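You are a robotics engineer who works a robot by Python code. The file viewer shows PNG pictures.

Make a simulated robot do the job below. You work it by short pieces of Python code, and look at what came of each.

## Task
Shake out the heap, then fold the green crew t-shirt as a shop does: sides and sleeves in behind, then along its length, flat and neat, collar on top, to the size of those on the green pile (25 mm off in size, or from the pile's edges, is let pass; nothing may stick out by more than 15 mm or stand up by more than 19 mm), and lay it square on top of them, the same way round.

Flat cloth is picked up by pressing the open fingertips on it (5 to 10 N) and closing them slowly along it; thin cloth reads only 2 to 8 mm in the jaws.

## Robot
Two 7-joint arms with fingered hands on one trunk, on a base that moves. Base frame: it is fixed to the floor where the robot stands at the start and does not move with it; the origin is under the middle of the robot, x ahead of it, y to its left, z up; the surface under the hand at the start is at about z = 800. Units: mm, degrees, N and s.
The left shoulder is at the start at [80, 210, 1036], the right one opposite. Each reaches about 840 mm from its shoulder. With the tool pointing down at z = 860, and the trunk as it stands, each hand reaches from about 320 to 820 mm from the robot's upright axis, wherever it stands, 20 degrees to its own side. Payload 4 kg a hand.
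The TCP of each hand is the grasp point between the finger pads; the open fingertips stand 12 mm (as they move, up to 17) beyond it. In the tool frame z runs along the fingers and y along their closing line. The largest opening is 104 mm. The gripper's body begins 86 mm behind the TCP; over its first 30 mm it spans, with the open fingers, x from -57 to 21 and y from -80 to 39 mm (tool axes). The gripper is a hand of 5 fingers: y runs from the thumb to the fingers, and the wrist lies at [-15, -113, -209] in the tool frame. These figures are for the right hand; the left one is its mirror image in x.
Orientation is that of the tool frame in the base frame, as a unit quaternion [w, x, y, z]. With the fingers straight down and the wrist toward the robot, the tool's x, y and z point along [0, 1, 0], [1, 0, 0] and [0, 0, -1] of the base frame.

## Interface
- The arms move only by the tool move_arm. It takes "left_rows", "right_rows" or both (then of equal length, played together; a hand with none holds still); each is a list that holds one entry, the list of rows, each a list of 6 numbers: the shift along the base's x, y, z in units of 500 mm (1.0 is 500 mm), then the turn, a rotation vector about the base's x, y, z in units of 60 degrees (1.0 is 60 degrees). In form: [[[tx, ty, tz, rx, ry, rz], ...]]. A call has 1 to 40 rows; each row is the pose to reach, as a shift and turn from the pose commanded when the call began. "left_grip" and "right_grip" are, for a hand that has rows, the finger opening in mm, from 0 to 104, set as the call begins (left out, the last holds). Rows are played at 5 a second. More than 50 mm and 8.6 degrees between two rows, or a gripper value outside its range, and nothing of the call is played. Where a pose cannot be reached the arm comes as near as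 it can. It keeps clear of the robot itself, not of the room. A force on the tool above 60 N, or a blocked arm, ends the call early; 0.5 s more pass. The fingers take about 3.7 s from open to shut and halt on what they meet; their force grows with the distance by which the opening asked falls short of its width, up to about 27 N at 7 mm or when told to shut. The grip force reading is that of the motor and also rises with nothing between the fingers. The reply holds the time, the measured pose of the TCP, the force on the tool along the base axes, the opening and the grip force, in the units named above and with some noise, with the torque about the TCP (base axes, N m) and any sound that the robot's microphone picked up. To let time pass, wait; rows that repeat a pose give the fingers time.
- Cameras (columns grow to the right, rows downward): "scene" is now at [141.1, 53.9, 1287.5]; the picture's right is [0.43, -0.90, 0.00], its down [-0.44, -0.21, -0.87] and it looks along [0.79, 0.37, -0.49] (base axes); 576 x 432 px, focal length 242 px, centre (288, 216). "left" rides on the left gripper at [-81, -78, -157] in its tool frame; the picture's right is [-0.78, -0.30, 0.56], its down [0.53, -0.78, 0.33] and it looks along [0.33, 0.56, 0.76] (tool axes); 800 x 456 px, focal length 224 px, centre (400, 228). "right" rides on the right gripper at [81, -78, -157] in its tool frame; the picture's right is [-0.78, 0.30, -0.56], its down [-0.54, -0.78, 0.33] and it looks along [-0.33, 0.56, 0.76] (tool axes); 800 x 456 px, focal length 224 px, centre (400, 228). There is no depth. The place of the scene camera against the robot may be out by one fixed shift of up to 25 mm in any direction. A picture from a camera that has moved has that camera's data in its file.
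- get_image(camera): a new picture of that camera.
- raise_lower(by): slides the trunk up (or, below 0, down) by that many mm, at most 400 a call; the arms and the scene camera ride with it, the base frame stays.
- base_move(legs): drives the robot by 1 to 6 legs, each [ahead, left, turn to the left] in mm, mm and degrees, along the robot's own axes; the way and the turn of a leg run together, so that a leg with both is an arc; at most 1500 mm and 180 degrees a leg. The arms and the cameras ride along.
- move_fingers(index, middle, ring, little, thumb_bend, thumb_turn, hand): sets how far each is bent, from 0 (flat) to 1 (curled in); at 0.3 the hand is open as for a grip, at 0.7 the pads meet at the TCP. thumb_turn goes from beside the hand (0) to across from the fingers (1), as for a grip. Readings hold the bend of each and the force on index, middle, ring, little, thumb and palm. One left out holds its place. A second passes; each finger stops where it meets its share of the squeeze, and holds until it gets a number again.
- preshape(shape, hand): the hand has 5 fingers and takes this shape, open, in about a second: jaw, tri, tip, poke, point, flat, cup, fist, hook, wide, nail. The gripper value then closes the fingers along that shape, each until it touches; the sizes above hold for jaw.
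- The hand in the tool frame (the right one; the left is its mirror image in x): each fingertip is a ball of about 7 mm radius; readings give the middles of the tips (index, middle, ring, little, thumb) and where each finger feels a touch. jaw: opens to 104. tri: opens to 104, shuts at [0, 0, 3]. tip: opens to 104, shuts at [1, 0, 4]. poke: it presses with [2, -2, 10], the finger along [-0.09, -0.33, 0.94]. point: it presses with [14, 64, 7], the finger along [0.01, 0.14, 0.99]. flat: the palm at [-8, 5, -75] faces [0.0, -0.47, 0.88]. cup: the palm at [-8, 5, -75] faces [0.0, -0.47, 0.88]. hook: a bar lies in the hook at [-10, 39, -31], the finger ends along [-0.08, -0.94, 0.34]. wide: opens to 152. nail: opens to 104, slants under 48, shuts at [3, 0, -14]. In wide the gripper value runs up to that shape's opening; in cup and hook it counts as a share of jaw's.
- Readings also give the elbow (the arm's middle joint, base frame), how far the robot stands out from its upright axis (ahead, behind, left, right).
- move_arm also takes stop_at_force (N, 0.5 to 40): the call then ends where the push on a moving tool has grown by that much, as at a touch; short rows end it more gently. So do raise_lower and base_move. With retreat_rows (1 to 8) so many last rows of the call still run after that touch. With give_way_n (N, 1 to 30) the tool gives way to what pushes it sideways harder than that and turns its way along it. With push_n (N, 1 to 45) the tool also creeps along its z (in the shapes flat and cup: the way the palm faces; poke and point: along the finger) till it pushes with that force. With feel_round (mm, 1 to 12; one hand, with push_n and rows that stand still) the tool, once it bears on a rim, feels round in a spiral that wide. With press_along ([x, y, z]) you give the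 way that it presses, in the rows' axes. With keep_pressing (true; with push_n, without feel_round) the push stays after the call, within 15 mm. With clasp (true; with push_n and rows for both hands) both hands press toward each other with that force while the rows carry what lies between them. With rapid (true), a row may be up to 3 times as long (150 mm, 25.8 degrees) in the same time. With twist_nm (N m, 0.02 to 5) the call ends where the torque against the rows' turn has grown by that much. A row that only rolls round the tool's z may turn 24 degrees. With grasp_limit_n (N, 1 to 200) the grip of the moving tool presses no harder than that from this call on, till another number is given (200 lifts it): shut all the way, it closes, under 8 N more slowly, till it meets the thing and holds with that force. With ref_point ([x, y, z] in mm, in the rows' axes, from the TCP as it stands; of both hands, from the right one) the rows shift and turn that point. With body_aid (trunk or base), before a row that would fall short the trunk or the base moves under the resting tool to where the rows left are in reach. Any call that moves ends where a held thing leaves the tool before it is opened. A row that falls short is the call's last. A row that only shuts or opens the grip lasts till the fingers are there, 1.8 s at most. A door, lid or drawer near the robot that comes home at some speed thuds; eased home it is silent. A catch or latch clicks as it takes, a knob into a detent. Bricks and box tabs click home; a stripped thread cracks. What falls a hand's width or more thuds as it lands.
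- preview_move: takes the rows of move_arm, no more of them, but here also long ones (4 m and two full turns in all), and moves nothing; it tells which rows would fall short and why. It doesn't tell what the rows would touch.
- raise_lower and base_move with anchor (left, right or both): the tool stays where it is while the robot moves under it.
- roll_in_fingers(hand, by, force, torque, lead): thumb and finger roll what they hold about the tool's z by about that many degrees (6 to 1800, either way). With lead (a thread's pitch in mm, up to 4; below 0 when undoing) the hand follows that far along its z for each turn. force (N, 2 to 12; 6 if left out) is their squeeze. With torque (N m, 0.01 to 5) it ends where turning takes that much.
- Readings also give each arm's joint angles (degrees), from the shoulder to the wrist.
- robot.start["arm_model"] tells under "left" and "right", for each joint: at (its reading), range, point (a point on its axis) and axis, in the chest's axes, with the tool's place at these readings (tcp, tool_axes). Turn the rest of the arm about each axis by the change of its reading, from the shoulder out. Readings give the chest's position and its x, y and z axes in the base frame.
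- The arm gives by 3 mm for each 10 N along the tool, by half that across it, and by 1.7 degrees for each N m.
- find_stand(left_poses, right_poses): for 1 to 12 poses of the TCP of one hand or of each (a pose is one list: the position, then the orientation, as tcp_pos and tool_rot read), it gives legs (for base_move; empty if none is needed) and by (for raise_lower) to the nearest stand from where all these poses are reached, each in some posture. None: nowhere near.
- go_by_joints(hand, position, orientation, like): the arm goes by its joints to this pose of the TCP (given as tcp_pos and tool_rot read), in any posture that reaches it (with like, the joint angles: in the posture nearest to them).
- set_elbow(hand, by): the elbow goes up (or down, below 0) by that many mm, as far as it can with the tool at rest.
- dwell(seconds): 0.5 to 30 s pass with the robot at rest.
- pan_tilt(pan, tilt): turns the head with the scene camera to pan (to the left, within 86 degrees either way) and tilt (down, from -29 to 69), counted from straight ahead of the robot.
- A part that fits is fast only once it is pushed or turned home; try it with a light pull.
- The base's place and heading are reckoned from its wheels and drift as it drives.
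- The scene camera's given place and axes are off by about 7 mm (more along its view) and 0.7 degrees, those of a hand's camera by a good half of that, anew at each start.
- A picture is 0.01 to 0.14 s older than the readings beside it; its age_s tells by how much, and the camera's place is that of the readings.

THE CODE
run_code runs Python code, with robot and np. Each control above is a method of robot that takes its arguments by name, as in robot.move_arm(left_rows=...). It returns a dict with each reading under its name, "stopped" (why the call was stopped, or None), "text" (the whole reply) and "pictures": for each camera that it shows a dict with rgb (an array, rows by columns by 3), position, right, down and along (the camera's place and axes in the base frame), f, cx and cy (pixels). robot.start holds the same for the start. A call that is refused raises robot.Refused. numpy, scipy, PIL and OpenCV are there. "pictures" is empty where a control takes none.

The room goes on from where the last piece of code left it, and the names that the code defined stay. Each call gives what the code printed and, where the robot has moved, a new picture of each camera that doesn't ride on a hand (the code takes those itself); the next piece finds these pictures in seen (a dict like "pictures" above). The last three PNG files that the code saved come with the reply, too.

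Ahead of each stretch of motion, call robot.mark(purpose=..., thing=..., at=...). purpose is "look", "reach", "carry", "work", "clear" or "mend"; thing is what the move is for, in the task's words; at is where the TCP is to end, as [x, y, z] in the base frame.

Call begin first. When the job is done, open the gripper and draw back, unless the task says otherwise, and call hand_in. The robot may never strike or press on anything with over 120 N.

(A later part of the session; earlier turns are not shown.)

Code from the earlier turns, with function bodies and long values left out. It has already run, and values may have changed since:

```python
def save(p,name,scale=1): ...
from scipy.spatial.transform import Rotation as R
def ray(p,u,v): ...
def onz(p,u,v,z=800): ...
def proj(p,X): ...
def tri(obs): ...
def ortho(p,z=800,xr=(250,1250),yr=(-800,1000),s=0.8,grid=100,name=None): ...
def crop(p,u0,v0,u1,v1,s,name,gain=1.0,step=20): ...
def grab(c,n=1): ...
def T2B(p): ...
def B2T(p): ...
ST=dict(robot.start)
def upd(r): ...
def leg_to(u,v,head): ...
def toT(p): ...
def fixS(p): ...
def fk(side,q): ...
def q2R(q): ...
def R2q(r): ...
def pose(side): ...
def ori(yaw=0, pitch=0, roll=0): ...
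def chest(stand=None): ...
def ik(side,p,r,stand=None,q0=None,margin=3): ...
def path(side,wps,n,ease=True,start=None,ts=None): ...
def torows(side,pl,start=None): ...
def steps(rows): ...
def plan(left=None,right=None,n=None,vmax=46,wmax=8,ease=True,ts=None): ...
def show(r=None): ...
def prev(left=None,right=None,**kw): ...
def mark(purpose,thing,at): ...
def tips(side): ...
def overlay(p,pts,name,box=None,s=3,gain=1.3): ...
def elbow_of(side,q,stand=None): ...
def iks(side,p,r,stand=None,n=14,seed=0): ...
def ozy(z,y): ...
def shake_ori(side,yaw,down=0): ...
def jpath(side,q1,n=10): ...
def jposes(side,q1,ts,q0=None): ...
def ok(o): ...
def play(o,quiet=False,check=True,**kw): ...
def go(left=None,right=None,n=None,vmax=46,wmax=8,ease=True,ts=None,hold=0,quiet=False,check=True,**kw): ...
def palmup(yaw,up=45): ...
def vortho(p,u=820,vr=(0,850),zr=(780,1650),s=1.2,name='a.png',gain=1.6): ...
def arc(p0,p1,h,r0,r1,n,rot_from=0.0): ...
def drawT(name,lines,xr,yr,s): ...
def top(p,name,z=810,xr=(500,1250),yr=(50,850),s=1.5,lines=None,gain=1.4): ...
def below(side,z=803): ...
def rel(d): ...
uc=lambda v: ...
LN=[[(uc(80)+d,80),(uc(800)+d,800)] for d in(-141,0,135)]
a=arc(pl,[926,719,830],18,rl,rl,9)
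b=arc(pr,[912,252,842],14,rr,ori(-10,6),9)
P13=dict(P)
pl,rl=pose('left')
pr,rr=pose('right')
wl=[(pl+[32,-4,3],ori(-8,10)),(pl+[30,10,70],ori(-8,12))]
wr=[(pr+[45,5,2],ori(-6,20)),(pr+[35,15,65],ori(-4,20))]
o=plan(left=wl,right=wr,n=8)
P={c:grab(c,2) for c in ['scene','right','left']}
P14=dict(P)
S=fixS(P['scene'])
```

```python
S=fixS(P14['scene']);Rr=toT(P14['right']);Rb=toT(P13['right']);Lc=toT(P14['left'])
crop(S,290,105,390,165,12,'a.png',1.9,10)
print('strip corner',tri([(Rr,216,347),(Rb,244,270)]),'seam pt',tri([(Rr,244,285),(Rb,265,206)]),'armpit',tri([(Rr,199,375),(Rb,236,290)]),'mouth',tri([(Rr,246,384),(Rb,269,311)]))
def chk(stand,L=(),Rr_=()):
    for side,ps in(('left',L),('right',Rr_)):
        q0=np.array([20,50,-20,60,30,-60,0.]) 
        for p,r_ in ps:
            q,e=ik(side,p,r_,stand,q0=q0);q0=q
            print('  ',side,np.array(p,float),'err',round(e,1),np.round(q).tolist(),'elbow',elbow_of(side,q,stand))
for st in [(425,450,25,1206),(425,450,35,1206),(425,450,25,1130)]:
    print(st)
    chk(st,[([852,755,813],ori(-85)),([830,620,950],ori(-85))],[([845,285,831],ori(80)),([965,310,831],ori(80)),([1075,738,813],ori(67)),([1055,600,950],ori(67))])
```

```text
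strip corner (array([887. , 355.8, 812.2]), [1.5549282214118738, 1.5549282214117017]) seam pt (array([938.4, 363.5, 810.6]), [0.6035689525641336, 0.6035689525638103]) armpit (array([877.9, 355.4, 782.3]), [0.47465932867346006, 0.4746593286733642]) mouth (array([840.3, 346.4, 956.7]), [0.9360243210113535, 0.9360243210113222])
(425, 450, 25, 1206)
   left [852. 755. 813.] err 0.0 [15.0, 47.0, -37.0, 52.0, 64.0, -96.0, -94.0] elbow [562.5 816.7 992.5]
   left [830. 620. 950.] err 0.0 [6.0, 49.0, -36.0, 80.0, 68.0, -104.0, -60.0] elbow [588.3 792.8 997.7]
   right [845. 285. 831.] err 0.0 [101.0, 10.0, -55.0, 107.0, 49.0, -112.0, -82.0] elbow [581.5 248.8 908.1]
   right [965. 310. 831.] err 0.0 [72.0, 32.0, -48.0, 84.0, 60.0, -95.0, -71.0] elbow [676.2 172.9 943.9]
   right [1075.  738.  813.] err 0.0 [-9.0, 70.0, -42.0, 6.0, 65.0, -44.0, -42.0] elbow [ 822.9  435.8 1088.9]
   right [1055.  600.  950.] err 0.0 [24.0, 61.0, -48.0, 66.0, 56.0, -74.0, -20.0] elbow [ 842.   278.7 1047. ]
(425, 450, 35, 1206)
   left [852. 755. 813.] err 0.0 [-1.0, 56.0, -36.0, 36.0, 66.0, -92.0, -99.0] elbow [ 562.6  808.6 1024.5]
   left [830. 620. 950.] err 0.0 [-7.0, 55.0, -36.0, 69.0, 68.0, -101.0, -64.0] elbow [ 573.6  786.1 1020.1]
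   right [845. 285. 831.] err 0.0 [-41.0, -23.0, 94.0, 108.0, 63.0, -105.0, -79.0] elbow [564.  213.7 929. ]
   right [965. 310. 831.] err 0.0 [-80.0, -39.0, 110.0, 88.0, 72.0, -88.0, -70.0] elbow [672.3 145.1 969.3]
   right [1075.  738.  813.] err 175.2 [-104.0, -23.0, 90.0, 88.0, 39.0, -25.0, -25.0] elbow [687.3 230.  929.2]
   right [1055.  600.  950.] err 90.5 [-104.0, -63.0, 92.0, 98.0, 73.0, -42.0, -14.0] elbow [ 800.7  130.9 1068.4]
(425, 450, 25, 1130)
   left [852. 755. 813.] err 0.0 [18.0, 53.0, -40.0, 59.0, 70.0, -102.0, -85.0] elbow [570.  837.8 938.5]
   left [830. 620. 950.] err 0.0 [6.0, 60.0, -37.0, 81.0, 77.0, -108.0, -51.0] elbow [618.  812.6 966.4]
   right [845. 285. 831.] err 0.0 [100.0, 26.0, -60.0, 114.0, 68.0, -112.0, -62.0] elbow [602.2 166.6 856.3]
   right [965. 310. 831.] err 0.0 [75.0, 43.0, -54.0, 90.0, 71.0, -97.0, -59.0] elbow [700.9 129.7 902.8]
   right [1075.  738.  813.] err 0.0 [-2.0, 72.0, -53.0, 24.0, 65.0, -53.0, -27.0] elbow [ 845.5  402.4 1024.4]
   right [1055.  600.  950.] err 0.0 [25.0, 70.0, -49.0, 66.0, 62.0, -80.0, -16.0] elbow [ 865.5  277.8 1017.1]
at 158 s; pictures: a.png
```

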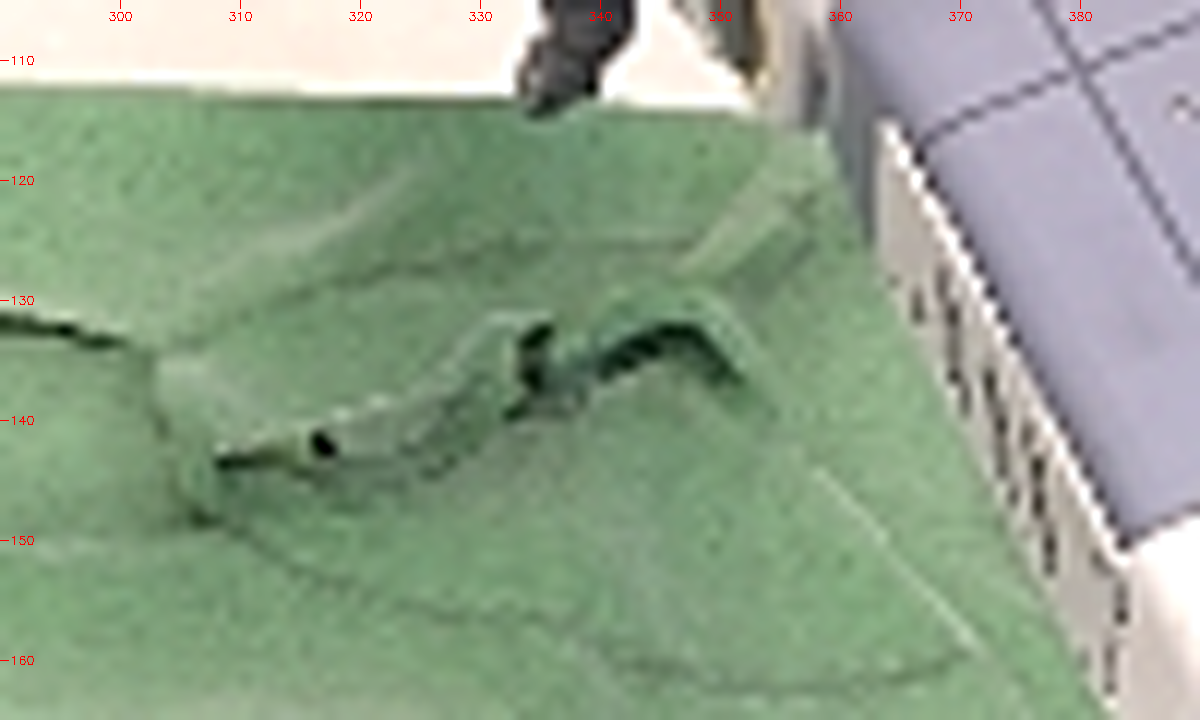

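```python
r=upd(robot.get_image(camera='right'));show()
S=fixS(P14['scene']);Rr=toT(P14['right'])
for nm,(a,b) in dict(hole=((317,142),(254,367)),corner=((308,143.5),(216,347)),hood=((346,130),(388,345)),notch=((334,133),(345,346)),ridge=((332,131),(343,325)),armpit=((307,148),(199,375)),armfar=((302.5,134),(244,285)),seam=((350,162),(300,470))).items():
    if b[1]<456:
        X,e=tri([(S,*a),(Rr,*b)]);print(nm,X,round(e[0],1))
top(Rr,'a.png',z=825,xr=(800,1030),yr=(130,430),s=3.5)
for st in [(425,450,20,1206)]:
    chk(st,[],[([850,280,831],ori(70)),([975,305,831],ori(70))])
prev(right=[([860,322,860],ori(0,10)),([845,320,833],ori(0,10)),([945,335,833],ori(0,22))])
```

```text
left [955.  728.9 899.2] z [0.21, -0.02, -0.98] y [0.97, -0.14, 0.21] F [ 0.3  0.9 -1.7] open 27.4 grip 0.2 ff [0.1, 0.0, 0.0, 0.0, 0.0, 0.0] q [27.0, 56.0, -34.0, 47.0, 32.0, -48.0, -6.0]
right [947.6 266.7 907. ] z [0.34, -0.02, -0.94] y [0.94, -0.07, 0.35] F [ 0.   0.7 -0.3] open 26.4 grip 0.0 ff [0.0, 0.0, 0.0, 0.0, 0.0, 0.1] q [8.0, 56.0, -34.0, 44.0, 10.0, -39.0, 21.0]
chest [ 187.3  493.7 1206.7]
hole [879.9 330.7 823.1] 2.9
corner [890.6 358.  807.7] 2.3
hood [915.6 229.1 836.3] 5.9
notch [906.  271.  833.3] 4.0
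ridge [930.2 270.9 819. ] 3.7
armpit [874.2 360.6 803.9] 5.1
armfar [950.2 366.8 792.1] 3.5
   right [850. 280. 831.] err 0.0 [46.0, 5.0, -3.0, 108.0, 40.0, -110.0, -78.0] elbow [578.5 274.4 905.2]
   right [975. 305. 831.] err 0.0 [37.0, 25.0, -6.0, 84.0, 39.0, -99.0, -72.0] elbow [677.1 245.  925.8]
8 rows: every row is in reach
right fingertips at the last pose, as now bent (base frame): [[877.0, 527.0, 837.0], [881.0, 510.0, 837.0], [882.0, 494.0, 840.0], [883.0, 478.0, 852.0], [841.0, 513.0, 822.0]]
at 158 s; pictures: scene, a.png
```

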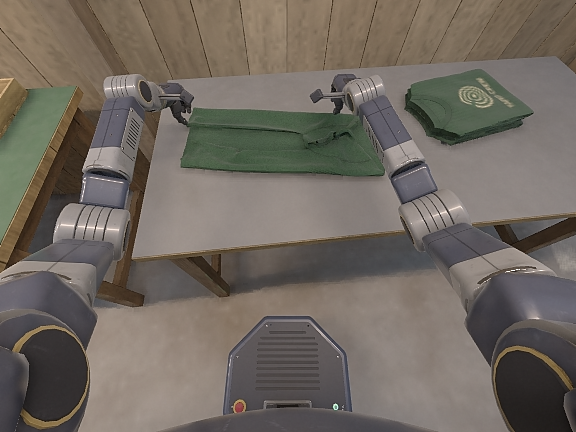

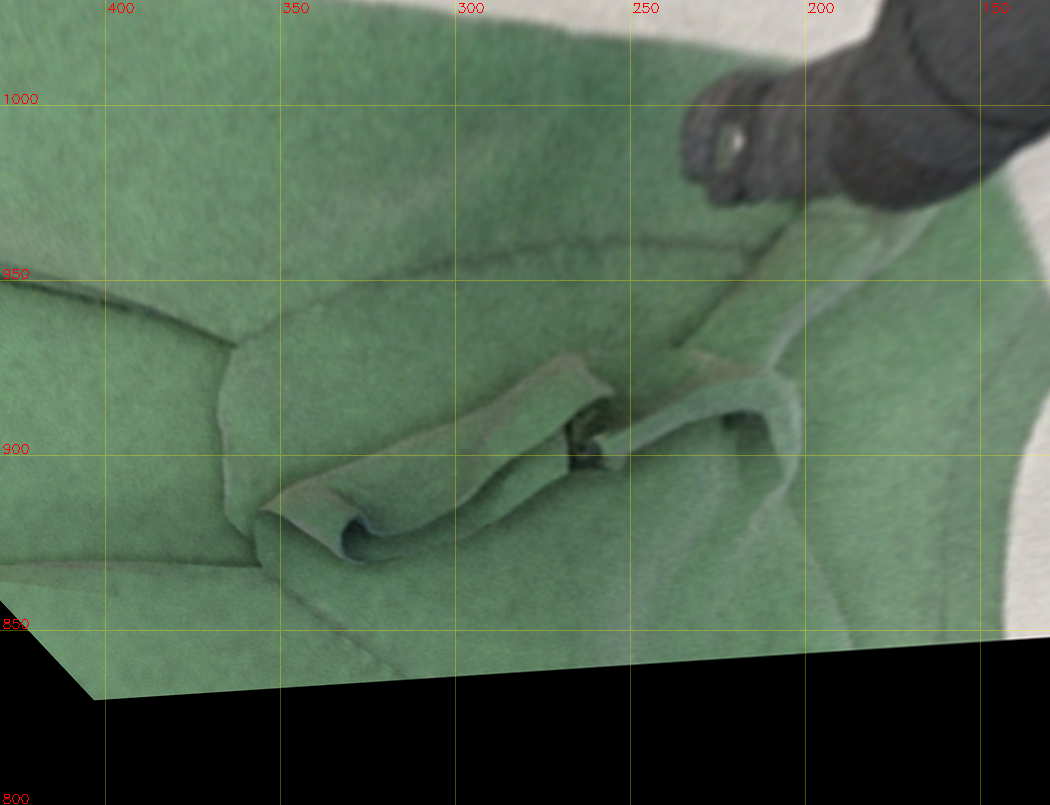

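```python
mark('work','t-shirt: smooth the sleeve cuff flat',[955,285,831])
r=go(right=[([885,262,885],ori(12,10)),([862,256,850],ori(15,6)),([870,258,830],ori(15,6))],vmax=32,right_grip=4,quiet=True)
r=go(right=[([958,286,831],ori(15,24)),([962,290,880],ori(10,24))],vmax=16)
P={c:grab(c,2) for c in ['scene','right']};P15=dict(P)
top(toT(P['right']),'a.png',z=820,xr=(800,1030),yr=(130,430),s=3)
crop(P['scene'],280,100,400,185,9,'b.png',1.9,10)
```

```text
t 163.6 stopped None
left [955.4 729.2 899.1] z [0.21, -0.02, -0.98] y [0.97, -0.14, 0.21] F [ 0.8  1.8 -0.9] open 27.4 grip 0.1 ff [0.1, 0.0, 0.1, 0.0, 0.1, 0.1] q [27.0, 56.0, -34.0, 47.0, 32.0, -48.0, -6.0]
right [961.4 291.4 880.6] z [0.4, 0.07, -0.91] y [0.9, 0.16, 0.4] F [-0.6 -0.4  0.5] open 3.2 grip 0.1 ff [0.1, 0.1, 0.0, 0.1, 0.0, 0.0] q [6.0, 57.0, -31.0, 33.0, 38.0, -26.0, -14.0]
chest [ 187.4  493.8 1207. ]
["right joints allow a turn about the tool's z of: [0.0, 0.0]"]
at 164 s; pictures: scene, a.png, b.png
```

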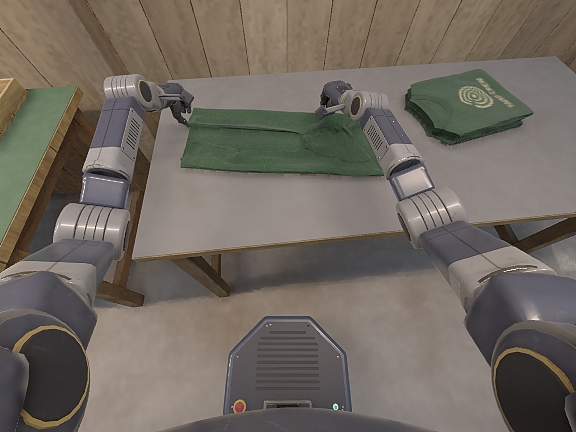

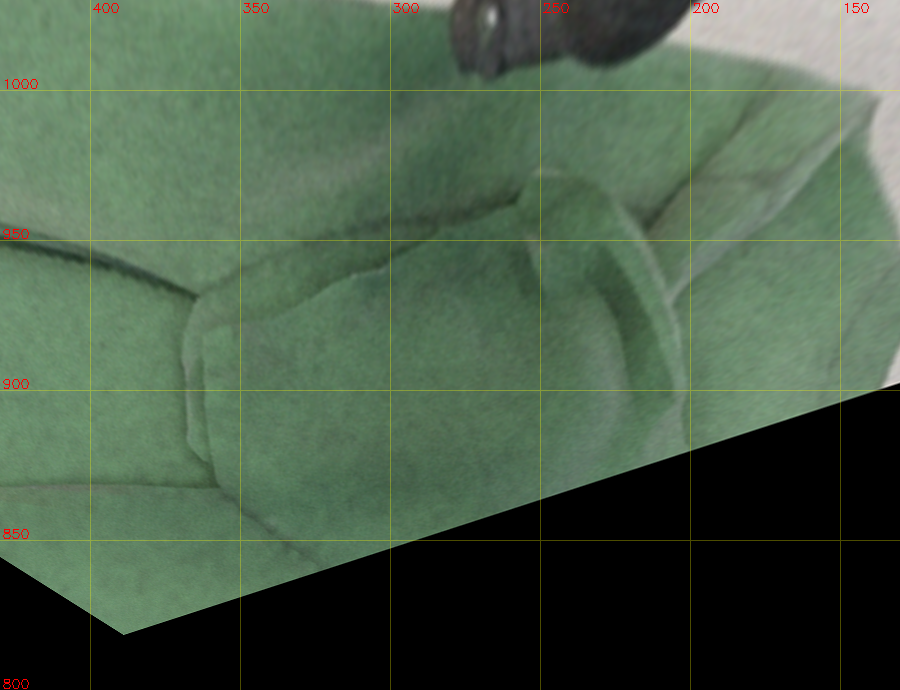

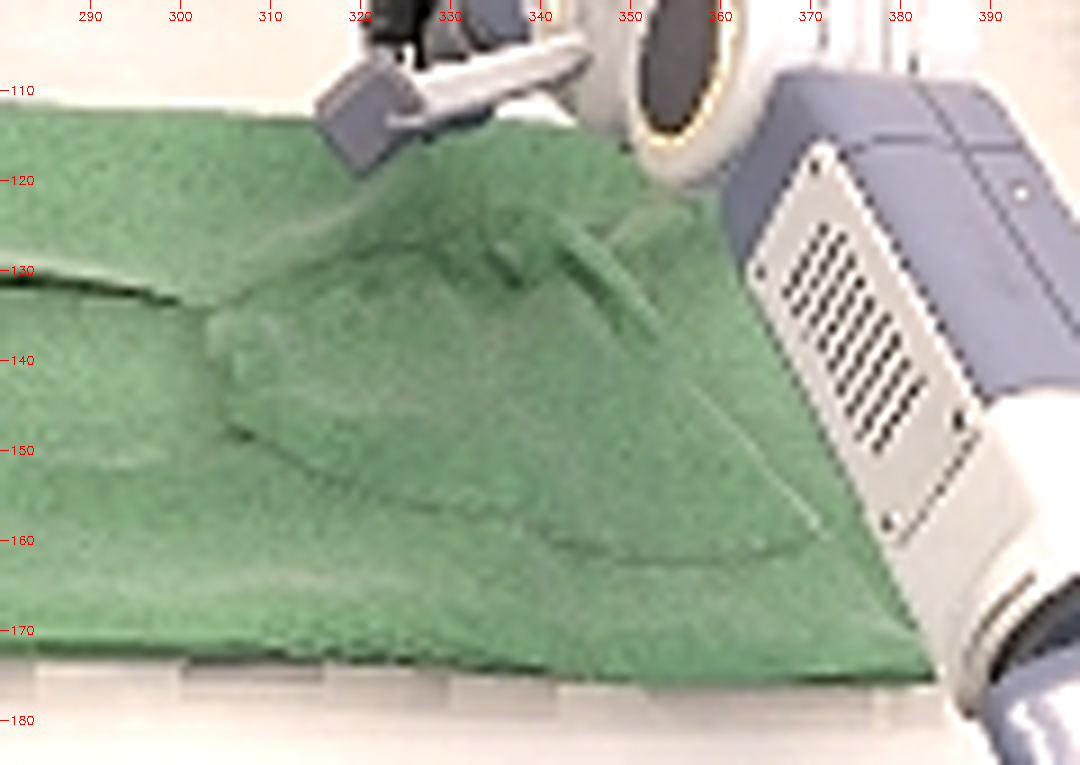

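```python
stA=(435,440,30,1146);stB=(395,160,30,1146)
chk(stA,[([850,752,813],ori(-88)),([828,610,1010],ori(-88))],[([1073,739,813],ori(68)),([1051,597,1010],ori(68))])
chk(stB,[([788,330,1010],ori(-88)),([764,184,835],ori(-88)),([825,465,813],ori(-92))],[([1011,317,1010],ori(68)),([988,168,835],ori(68)),([1020,440,813],ori(72))])
def rel_pose(p,r_,stand):
    # pose that the hand must have now so that it has (p,r_) after driving to stand
    c,Rc=chest();h0=np.arctan2(Rc[1,0],Rc[0,0]);Rd=R.from_euler('z',h0-np.radians(stand[2]))
    q=Rd.apply(np.array(p,float)-[stand[0]+2,stand[1],0])+[c[0],c[1],0]
    return q,Rd*r_
wl=[rel_pose([850,752,925],ori(-88),stA)];wr=[rel_pose([1060,725,925],ori(68),stA)]
print(wl[0][0],wr[0][0]);prev(left=wl,right=wr)
```

```text
left [850. 752. 813.] err 0.0 [13.0, 56.0, -44.0, 53.0, 73.0, -100.0, -91.0] elbow [567.4 832.4 966.7]
   left [ 828.  610. 1010.] err 0.0 [1.0, 69.0, -39.0, 76.0, 84.0, -109.0, -51.0] elbow [ 628.1  812.  1023.8]
   right [1073.  739.  813.] err 0.0 [-0.0, 61.0, -25.0, 35.0, 38.0, -60.0, -28.0] elbow [834.8 415.7 986.2]
   right [1051.  597. 1010.] err 0.0 [18.0, 65.0, -22.0, 73.0, 43.0, -99.0, -20.0] elbow [ 870.   344.2 1002.4]
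   left [ 788.  330. 1010.] err 0.0 [-2.0, 67.0, -33.0, 76.0, 80.0, -112.0, -51.0] elbow [ 592.   517.1 1013.8]
   left [764. 184. 835.] err 0.0 [-12.0, 45.0, -47.0, 80.0, 63.0, -88.0, -51.0] elbow [547.8 453.8 923.8]
   left [825. 465. 813.] err 0.0 [7.0, 58.0, -40.0, 46.0, 71.0, -101.0, -96.0] elbow [549.3 539.4 976.6]
   right [1011.  317. 1010.] err 0.0 [20.0, 66.0, -25.0, 73.0, 46.0, -97.0, -19.0] elbow [ 834.1   53.6 1006.8]
   right [988. 168. 835.] err 0.0 [41.0, 33.0, -24.0, 88.0, 43.0, -93.0, -44.0] elbow [716.3 -20.8 885.4]
   right [1020.  440.  813.] err 0.0 [4.0, 57.0, -27.0, 42.0, 41.0, -64.0, -31.0] elbow [792.4 115.7 969.8]
[704.9 504.2 925. ] [859.1 359.2 925. ]
17 rows: every row is in reach
left fingertips at the last pose, as now bent (base frame): [[577.0, 618.0, 921.0], [593.0, 611.0, 921.0], [607.0, 604.0, 925.0], [622.0, 597.0, 937.0], [598.0, 654.0, 922.0]]
right fingertips at the last pose, as now bent (base frame): [[773.0, 533.0, 921.0], [785.0, 521.0, 921.0], [796.0, 510.0, 925.0], [809.0, 500.0, 937.0], [763.0, 516.0, 922.0]]
at 164 s; pictures: scene
```

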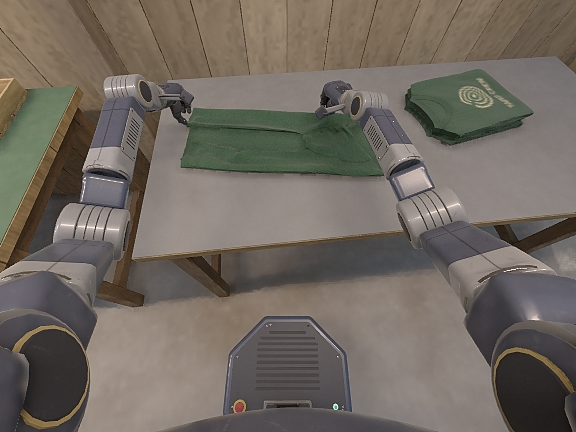

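```python
mark('reach','t-shirt: both hem corners',[1073,739,865])
r=go(left=wl,right=wr,left_grip=30,right_grip=30,quiet=True)
r=upd(robot.base_move(legs=[leg_to(*stA[:3])]));show(r)
r=upd(robot.raise_lower(by=-60));show(r)
P={c:grab(c,2) for c in ['scene','right','left']};P16=dict(P)
S=fixS(P['scene'])
top(S,'a.png',z=808,xr=(650,1200),lines=LN)
top(toT(P['left']),'b.png',z=808,xr=(780,1150),yr=(550,850),s=2.5,lines=LN)
top(toT(P['right']),'c.png',z=808,xr=(780,1150),yr=(550,850),s=2.5,lines=LN)
```

```text
t 170.2 stopped None
left [850.1 754.9 926. ] z [-0.01, -0.0, -1.0] y [0.05, -1.0, 0.0] F [ 2.2 -0.4 -0.5] open 30.4 grip 0.0 ff [0.0, 0.0, 0.0, 0.0, 0.0, 0.1] q [14.0, 61.0, -46.0, 57.0, 79.0, -104.0, -84.0]
right [1060.3  730.7  925.3] z [0.0, 0.0, -1.0] y [0.37, 0.93, 0.0] F [ 0.5 -1.  -0.2] open 28.9 grip 0.1 ff [0.1, 0.1, 0.0, 0.0, 0.0, 0.0] q [7.0, 62.0, -36.0, 49.0, 44.0, -68.0, -19.0]
chest [ 440.   439.3 1206.9]
t 171.6 stopped None
left [850.2 755.1 866.4] z [-0.01, -0.0, -1.0] y [0.05, -1.0, 0.0] F [-0.1  0.4 -0.3] open 30.4 grip 0.1 ff [0.0, 0.1, 0.0, 0.1, 0.1, 0.0] q [14.0, 61.0, -46.0, 56.0, 78.0, -104.0, -84.0]
right [1059.8  730.5  866.3] z [0.0, 0.0, -1.0] y [0.37, 0.93, 0.0] F [0.3 1.4 0.6] open 28.9 grip 0.0 ff [0.0, 0.0, 0.0, 0.0, 0.0, 0.0] q [7.0, 62.0, -36.0, 49.0, 44.0, -68.0, -19.0]
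chest [ 439.6  439.  1146.6]
at 172 s; pictures: scene, a.png, b.png, c.png
```

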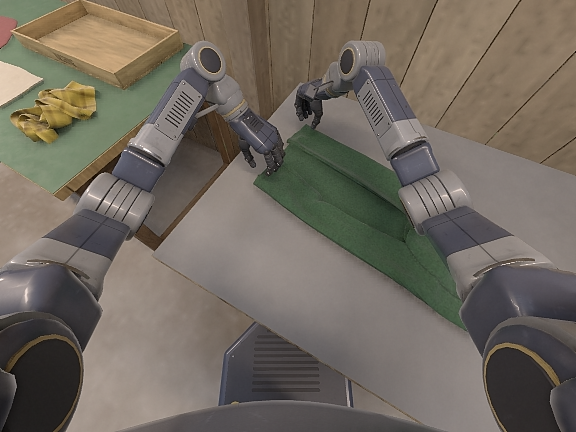

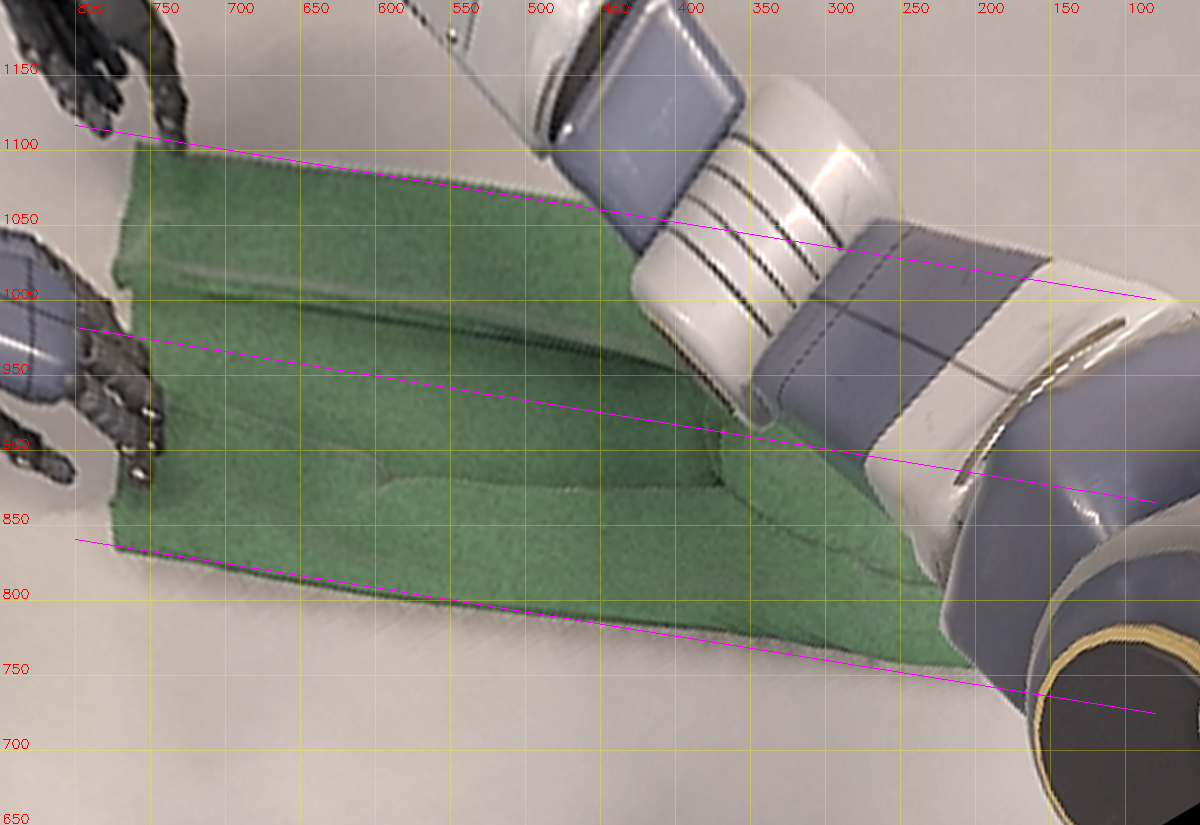

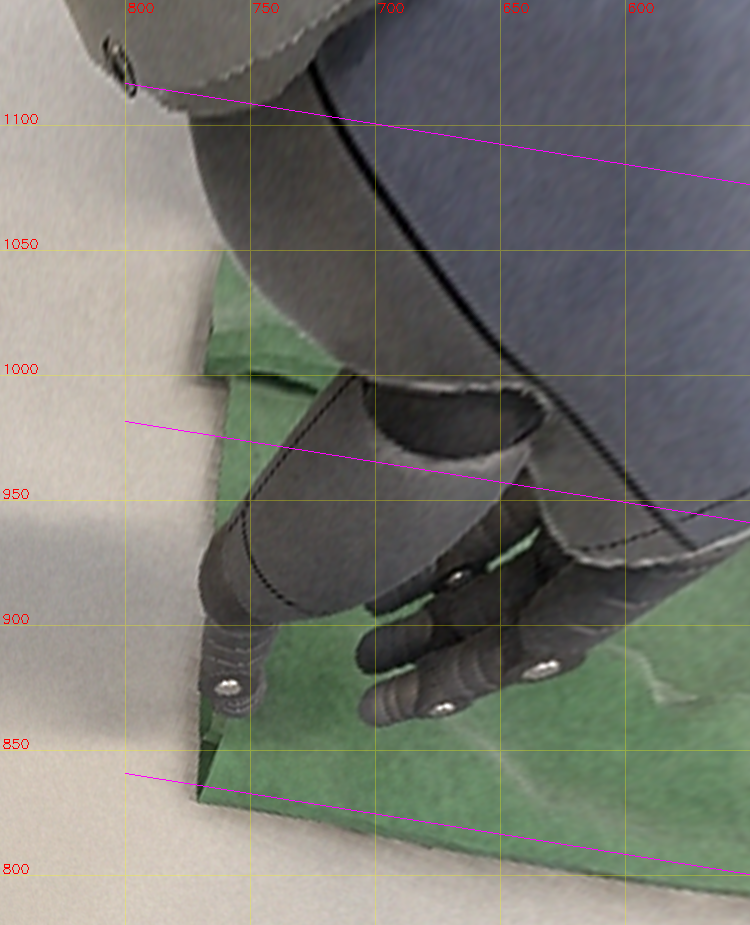

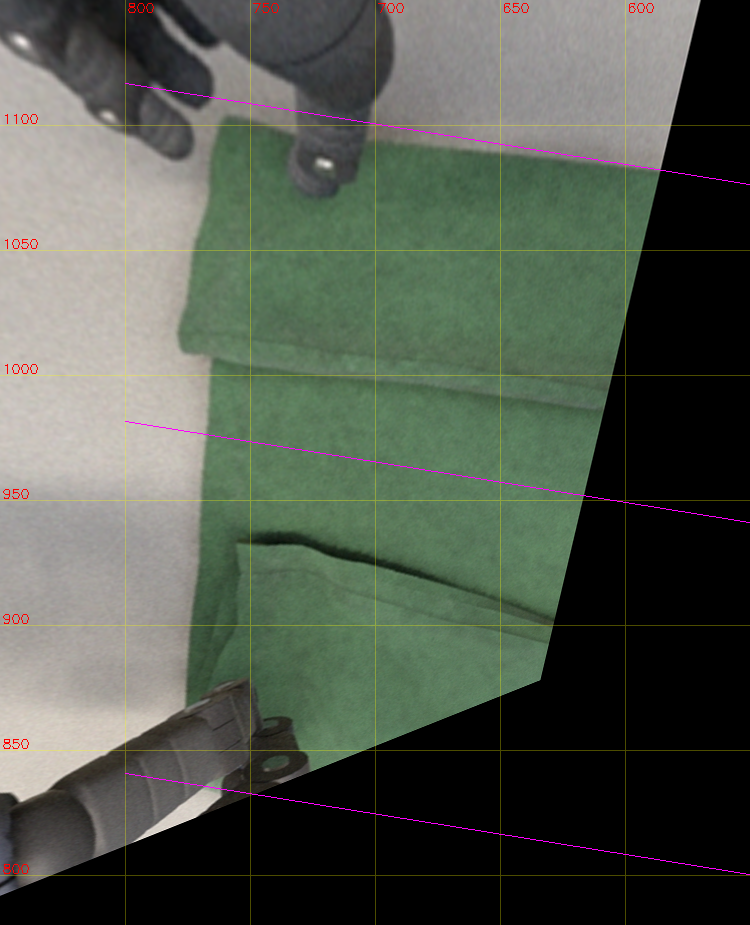

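```python
gl=np.array([852,755,818.]);gr=np.array([1072,750,817.])
mark('reach','t-shirt: both hem corners',gr)
r=go(left=[(gl+[0,0,18],ori(-92)),(gl,ori(-92))],right=[(gr+[0,0,18],ori(76)),(gr,ori(76))],n=5,left_grip=35,right_grip=35,quiet=True)
r=play(dict(left_rows=[[rel([0,0,-3])]*6],right_rows=[[rel([0,0,-3])]*6]),check=False,push_n=6)
P={c:grab(c,1) for c in ['right','left']}
overlay(toT(P['left']),tips('left'),'a.png',(300,170,540,380),3,1.6)
overlay(toT(P['right']),tips('right'),'b.png',(260,170,500,380),3,1.6)
print(tips('left'),tips('right'))
```

```text
t 174.9 stopped None
left [852.  754.2 815. ] z [-0.0, -0.01, -1.0] y [-0.03, -1.0, 0.01] F [0.  1.5 9.5] open 33.7 grip 0.1 ff [0.0, 0.0, 0.0, 0.0, 0.0, 0.0] q [12.0, 59.0, -47.0, 49.0, 76.0, -101.0, -95.0]
right [1072.5  750.6  813.5] z [0.0, -0.0, -1.0] y [0.24, 0.97, -0.0] F [-0.4 -0.6  6.9] open 34.2 grip 0.1 ff [0.1, 0.0, 0.0, 0.0, 0.0, 0.0] q [1.0, 66.0, -32.0, 28.0, 51.0, -59.0, -38.0]
chest [ 438.6  438.5 1146.7]
["left joints allow a turn about the tool's z of: [80.0, -280.0]", "right joints allow a turn about the tool's z of: [90.0, -10.0]"]
[[845.1 730.3 810.5]
 [862.7 729.7 810.9]
 [877.8 728.5 815.4]
 [893.2 725.3 827. ]
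 [852.7 779.8 812. ]] [[1072.6  776.4  809.3]
 [1088.9  771.9  809.9]
 [1105.   768.5  813.8]
 [1120.4  766.9  824.7]
 [1066.1  726.2  810.7]]
at 175 s; pictures: scene, a.png, b.png
```

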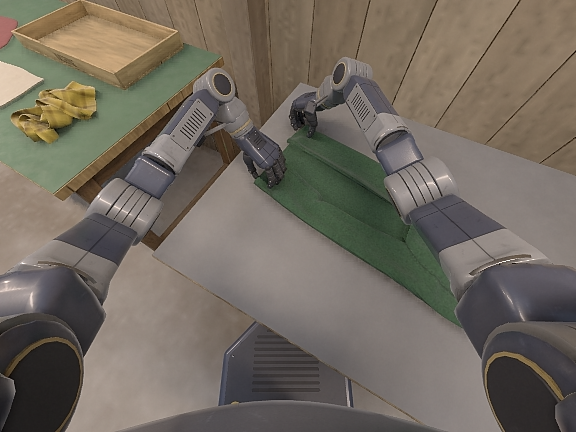

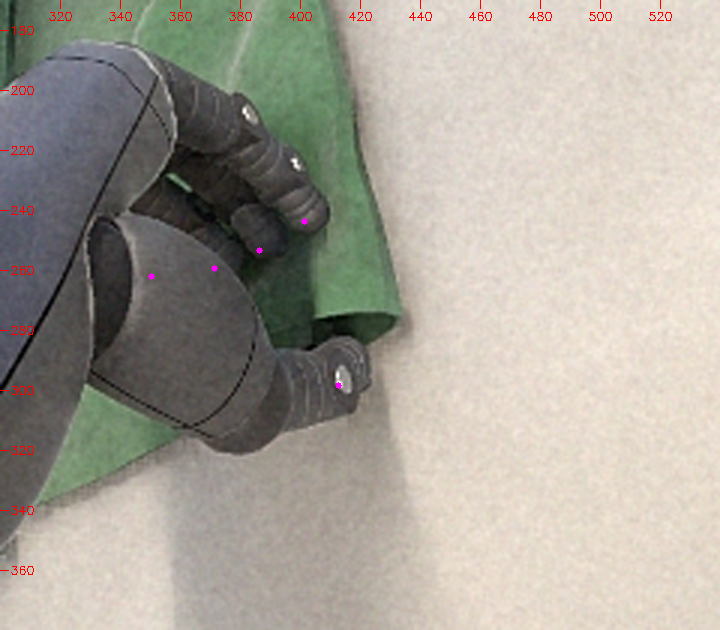

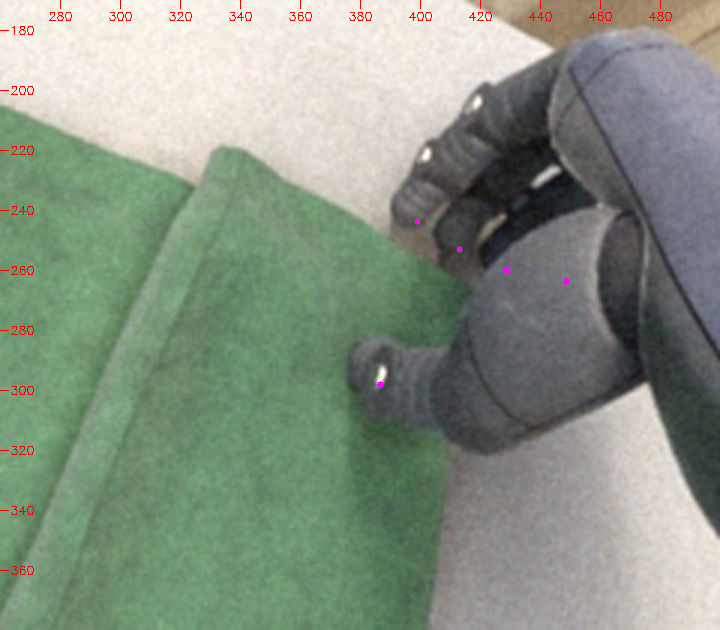

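```python
n=7
o=dict(left_rows=[[rel(np.array([0,-9,0])*min(1,(i+1)/5)) for i in range(n)]],right_rows=[[rel(np.array([-2,-9,0])*min(1,(i+1)/5)) for i in range(n)]])
r=play(o,check=False,push_n=6,left_grip=0,right_grip=0)
pl,rl=pose('left');pr,rr=pose('right')
av=np.array([0.159,0.987,0])
print('grips',ST['left_grip_force'],ST['right_grip_force'])
P={c:grab(c,1) for c in ['right','left']}
overlay(toT(P['left']),[],'a.png',(300,170,540,380),3,1.6)
overlay(toT(P['right']),[],'b.png',(260,170,500,380),3,1.6)
```

```text
t 176.8 stopped None
left [852.2 744.8 814.5] z [-0.0, -0.0, -1.0] y [-0.03, -1.0, 0.0] F [ 1.3 -1.6  6.7] open 0.0 grip 27.1 ff [0.1, 0.0, 0.1, 0.0, 0.0, 0.2] q [11.0, 58.0, -47.0, 51.0, 76.0, -100.0, -93.0]
right [1070.9  741.5  813.8] z [0.0, -0.0, -1.0] y [0.24, 0.97, -0.0] F [-0.6  0.7  7.2] open 0.0 grip 27.4 ff [0.0, 0.0, 0.1, 0.0, 0.0, 0.0] q [3.0, 64.0, -33.0, 31.0, 50.0, -60.0, -37.0]
chest [ 438.5  438.1 1146.7]
["left joints allow a turn about the tool's z of: [80.0, -180.0]", "right joints allow a turn about the tool's z of: [90.0, -20.0]"]
grips 27.1 27.4
at 177 s; pictures: scene, a.png, b.png
```

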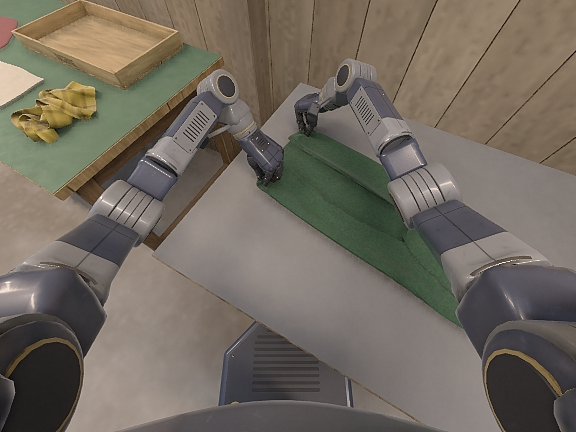

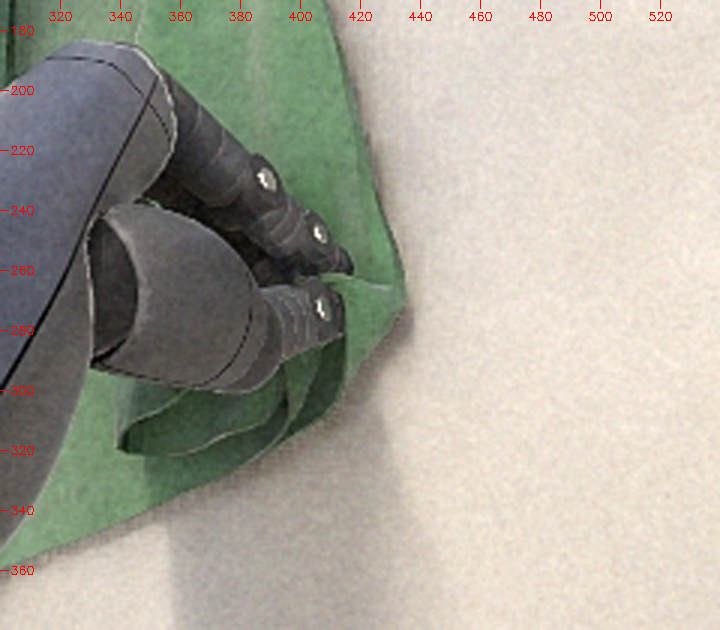

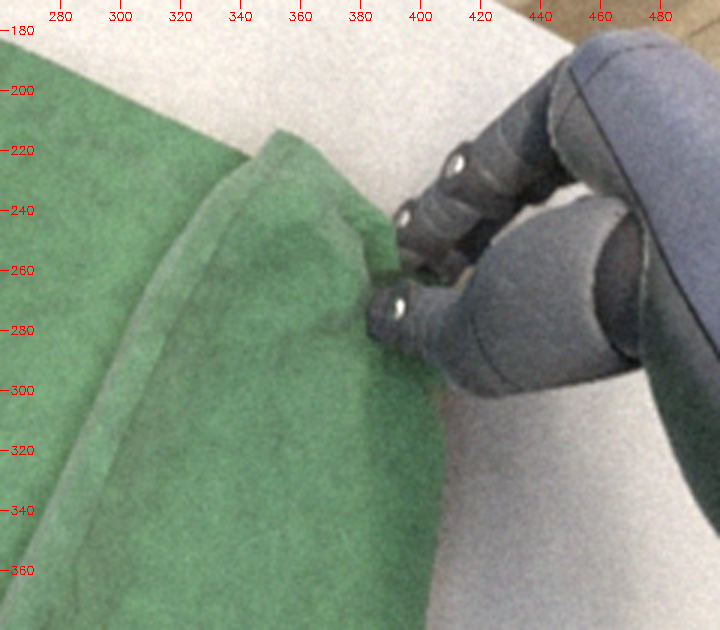

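```python
pl,rl=pose('left');pr,rr=pose('right')
nv=np.array([0.987,-0.159,0])
wl=[(pl-av*20+[0,0,35],None),(pl-av*62+[0,0,90]-nv*4,None)];wr=[(pr-av*20+[0,0,35],None),(pr-av*62+[0,0,90]+nv*4,None)]
mark('work','t-shirt: fold the hem half up',wr[-1][0])
r=go(left=wl,right=wr,vmax=22)
P={c:grab(c,2) for c in ['scene','right','left']}
crop(P['scene'],220,60,440,260,5,'a.png',1.8)
crop(P['left'],150,100,560,456,2.5,'b.png',1.8,50);crop(P['right'],100,100,520,456,2.5,'c.png',1.8,50)
```

```text
t 179.3 stopped None
left [837.8 685.4 901.2] z [-0.01, 0.0, -1.0] y [-0.03, -1.0, -0.0] F [1.8 2.1 0. ] open 0.0 grip 26.8 ff [0.1, 0.0, 0.0, 0.1, 0.0, 0.0] q [9.0, 60.0, -44.0, 67.0, 79.0, -106.0, -74.0]
right [1064.2  679.   900.6] z [-0.0, -0.0, -1.0] y [0.24, 0.97, -0.0] F [ 0.1  1.5 -0.9] open 0.0 grip 27.0 ff [0.0, 0.0, 0.1, 0.1, 0.0, 0.1] q [14.0, 62.0, -32.0, 55.0, 49.0, -78.0, -30.0]
chest [ 439.9  438.8 1146.6]
["left joints allow a turn about the tool's z of: [100.0, -140.0]", "right joints allow a turn about the tool's z of: [130.0, -40.0]"]
at 180 s; pictures: scene, a.png, b.png, c.png
```

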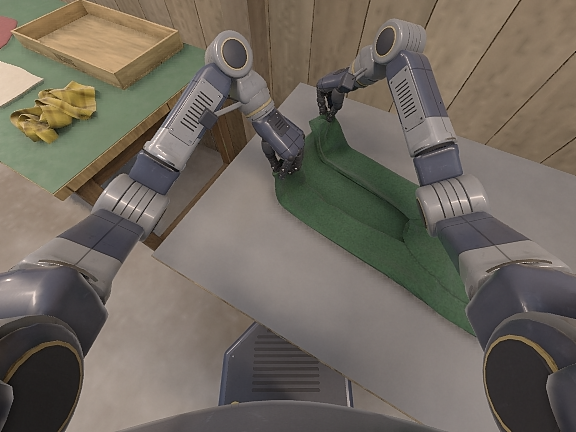

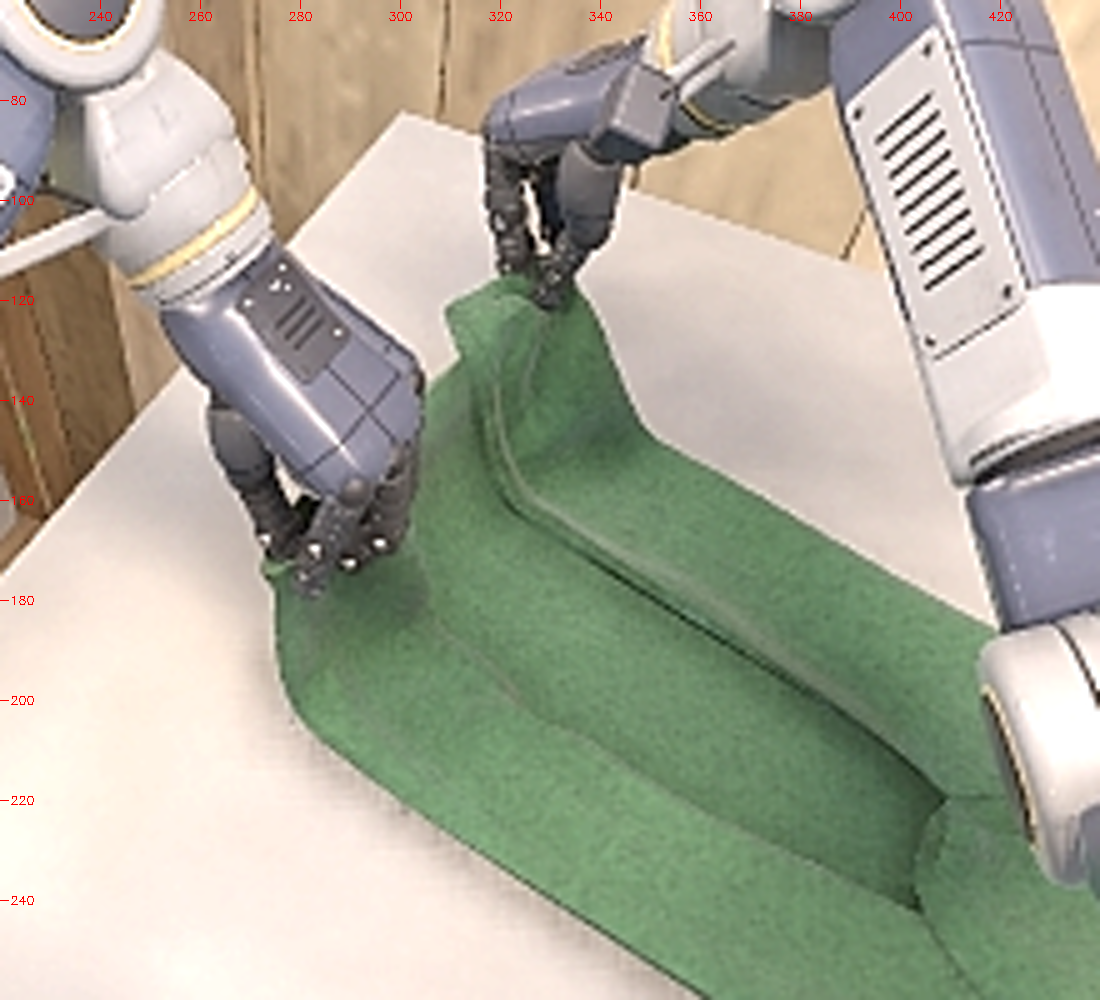

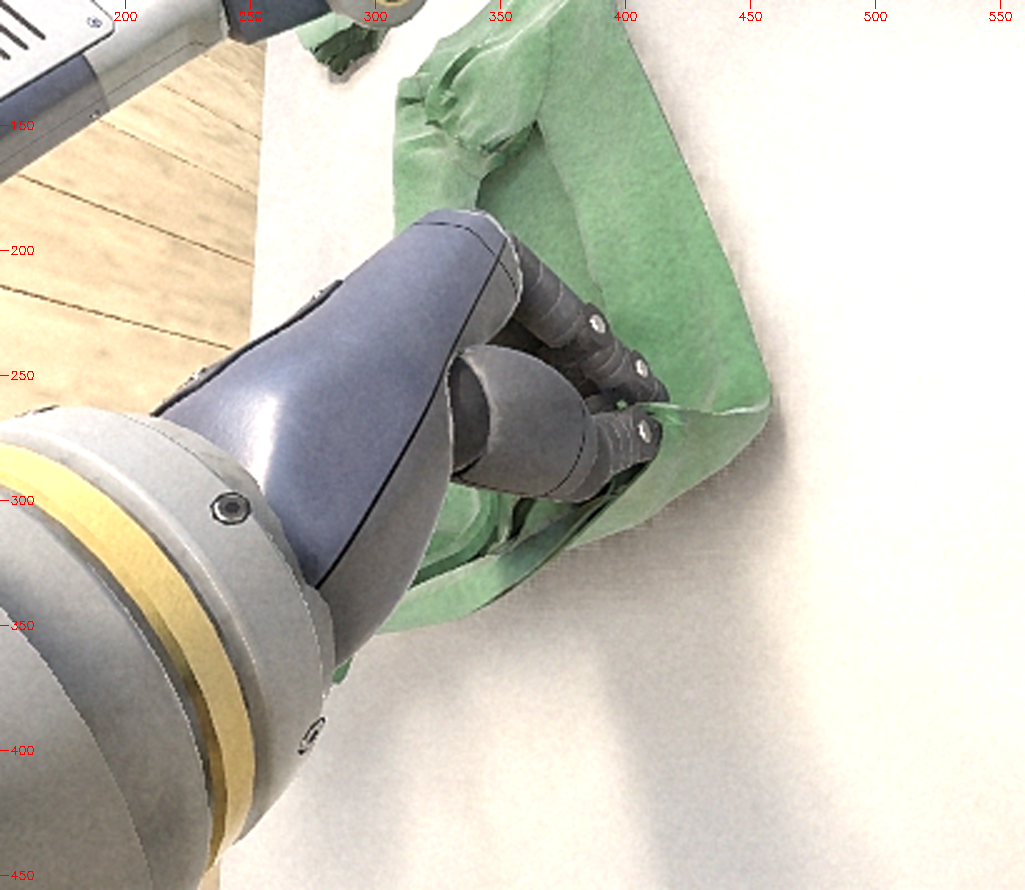

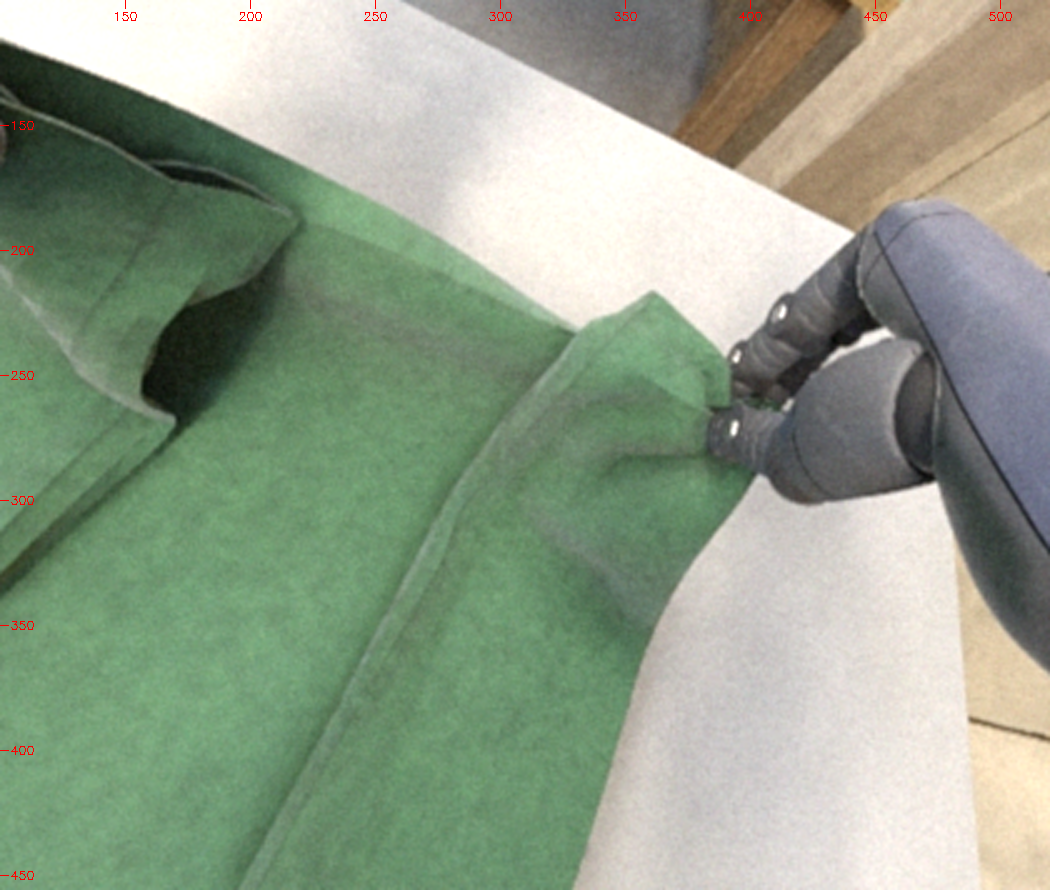

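```python
pl,rl=pose('left');pr,rr=pose('right')
wl=[(pl-av*100+[0,0,95]-nv*2,ori(-90,8))];wr=[(pr-av*100+[0,0,95]+nv*2,None)]
mark('work','t-shirt: fold the hem half up',wr[-1][0]-av*270)
r=go(left=wl,right=wr,vmax=30,quiet=True)
c,_=chest();g=c-av*270
r=upd(robot.base_move(legs=[leg_to(g[0]-2,g[1],30)]));show(r)
r=upd(robot.pan_tilt(pan=-28,tilt=58))
P={c:grab(c,2) for c in ['scene','right','left']};P17=dict(P)
S=fixS(P['scene'])
top(S,'a.png',z=806,xr=(650,1200),yr=(0,700),lines=LN)
top(toT(P['left']),'b.png',z=806,xr=(650,1150),yr=(30,550),s=2,lines=LN)
crop(P['right'],0,0,800,456,1.5,'c.png',1.6,50)
```

```text
t 184.6 stopped None
left [778.5 320.1 995.9] z [0.0, -0.14, -0.99] y [-0.01, -0.99, 0.14] F [ 2.6  2.4 -0.5] open 0.0 grip 26.5 ff [0.0, 0.0, 0.0, 0.0, 0.1, 0.0] q [3.0, 65.0, -42.0, 78.0, 90.0, -103.0, -53.0]
right [1009.1  312.9  995.6] z [-0.0, 0.0, -1.0] y [0.24, 0.97, -0.0] F [1.  0.7 0.3] open 0.0 grip 27.1 ff [0.0, 0.0, 0.0, 0.1, 0.0, 0.0] q [26.0, 65.0, -29.0, 73.0, 55.0, -97.0, -26.0]
chest [ 397.7  172.7 1146.1]
at 186 s; pictures: scene, a.png, b.png, c.png
```

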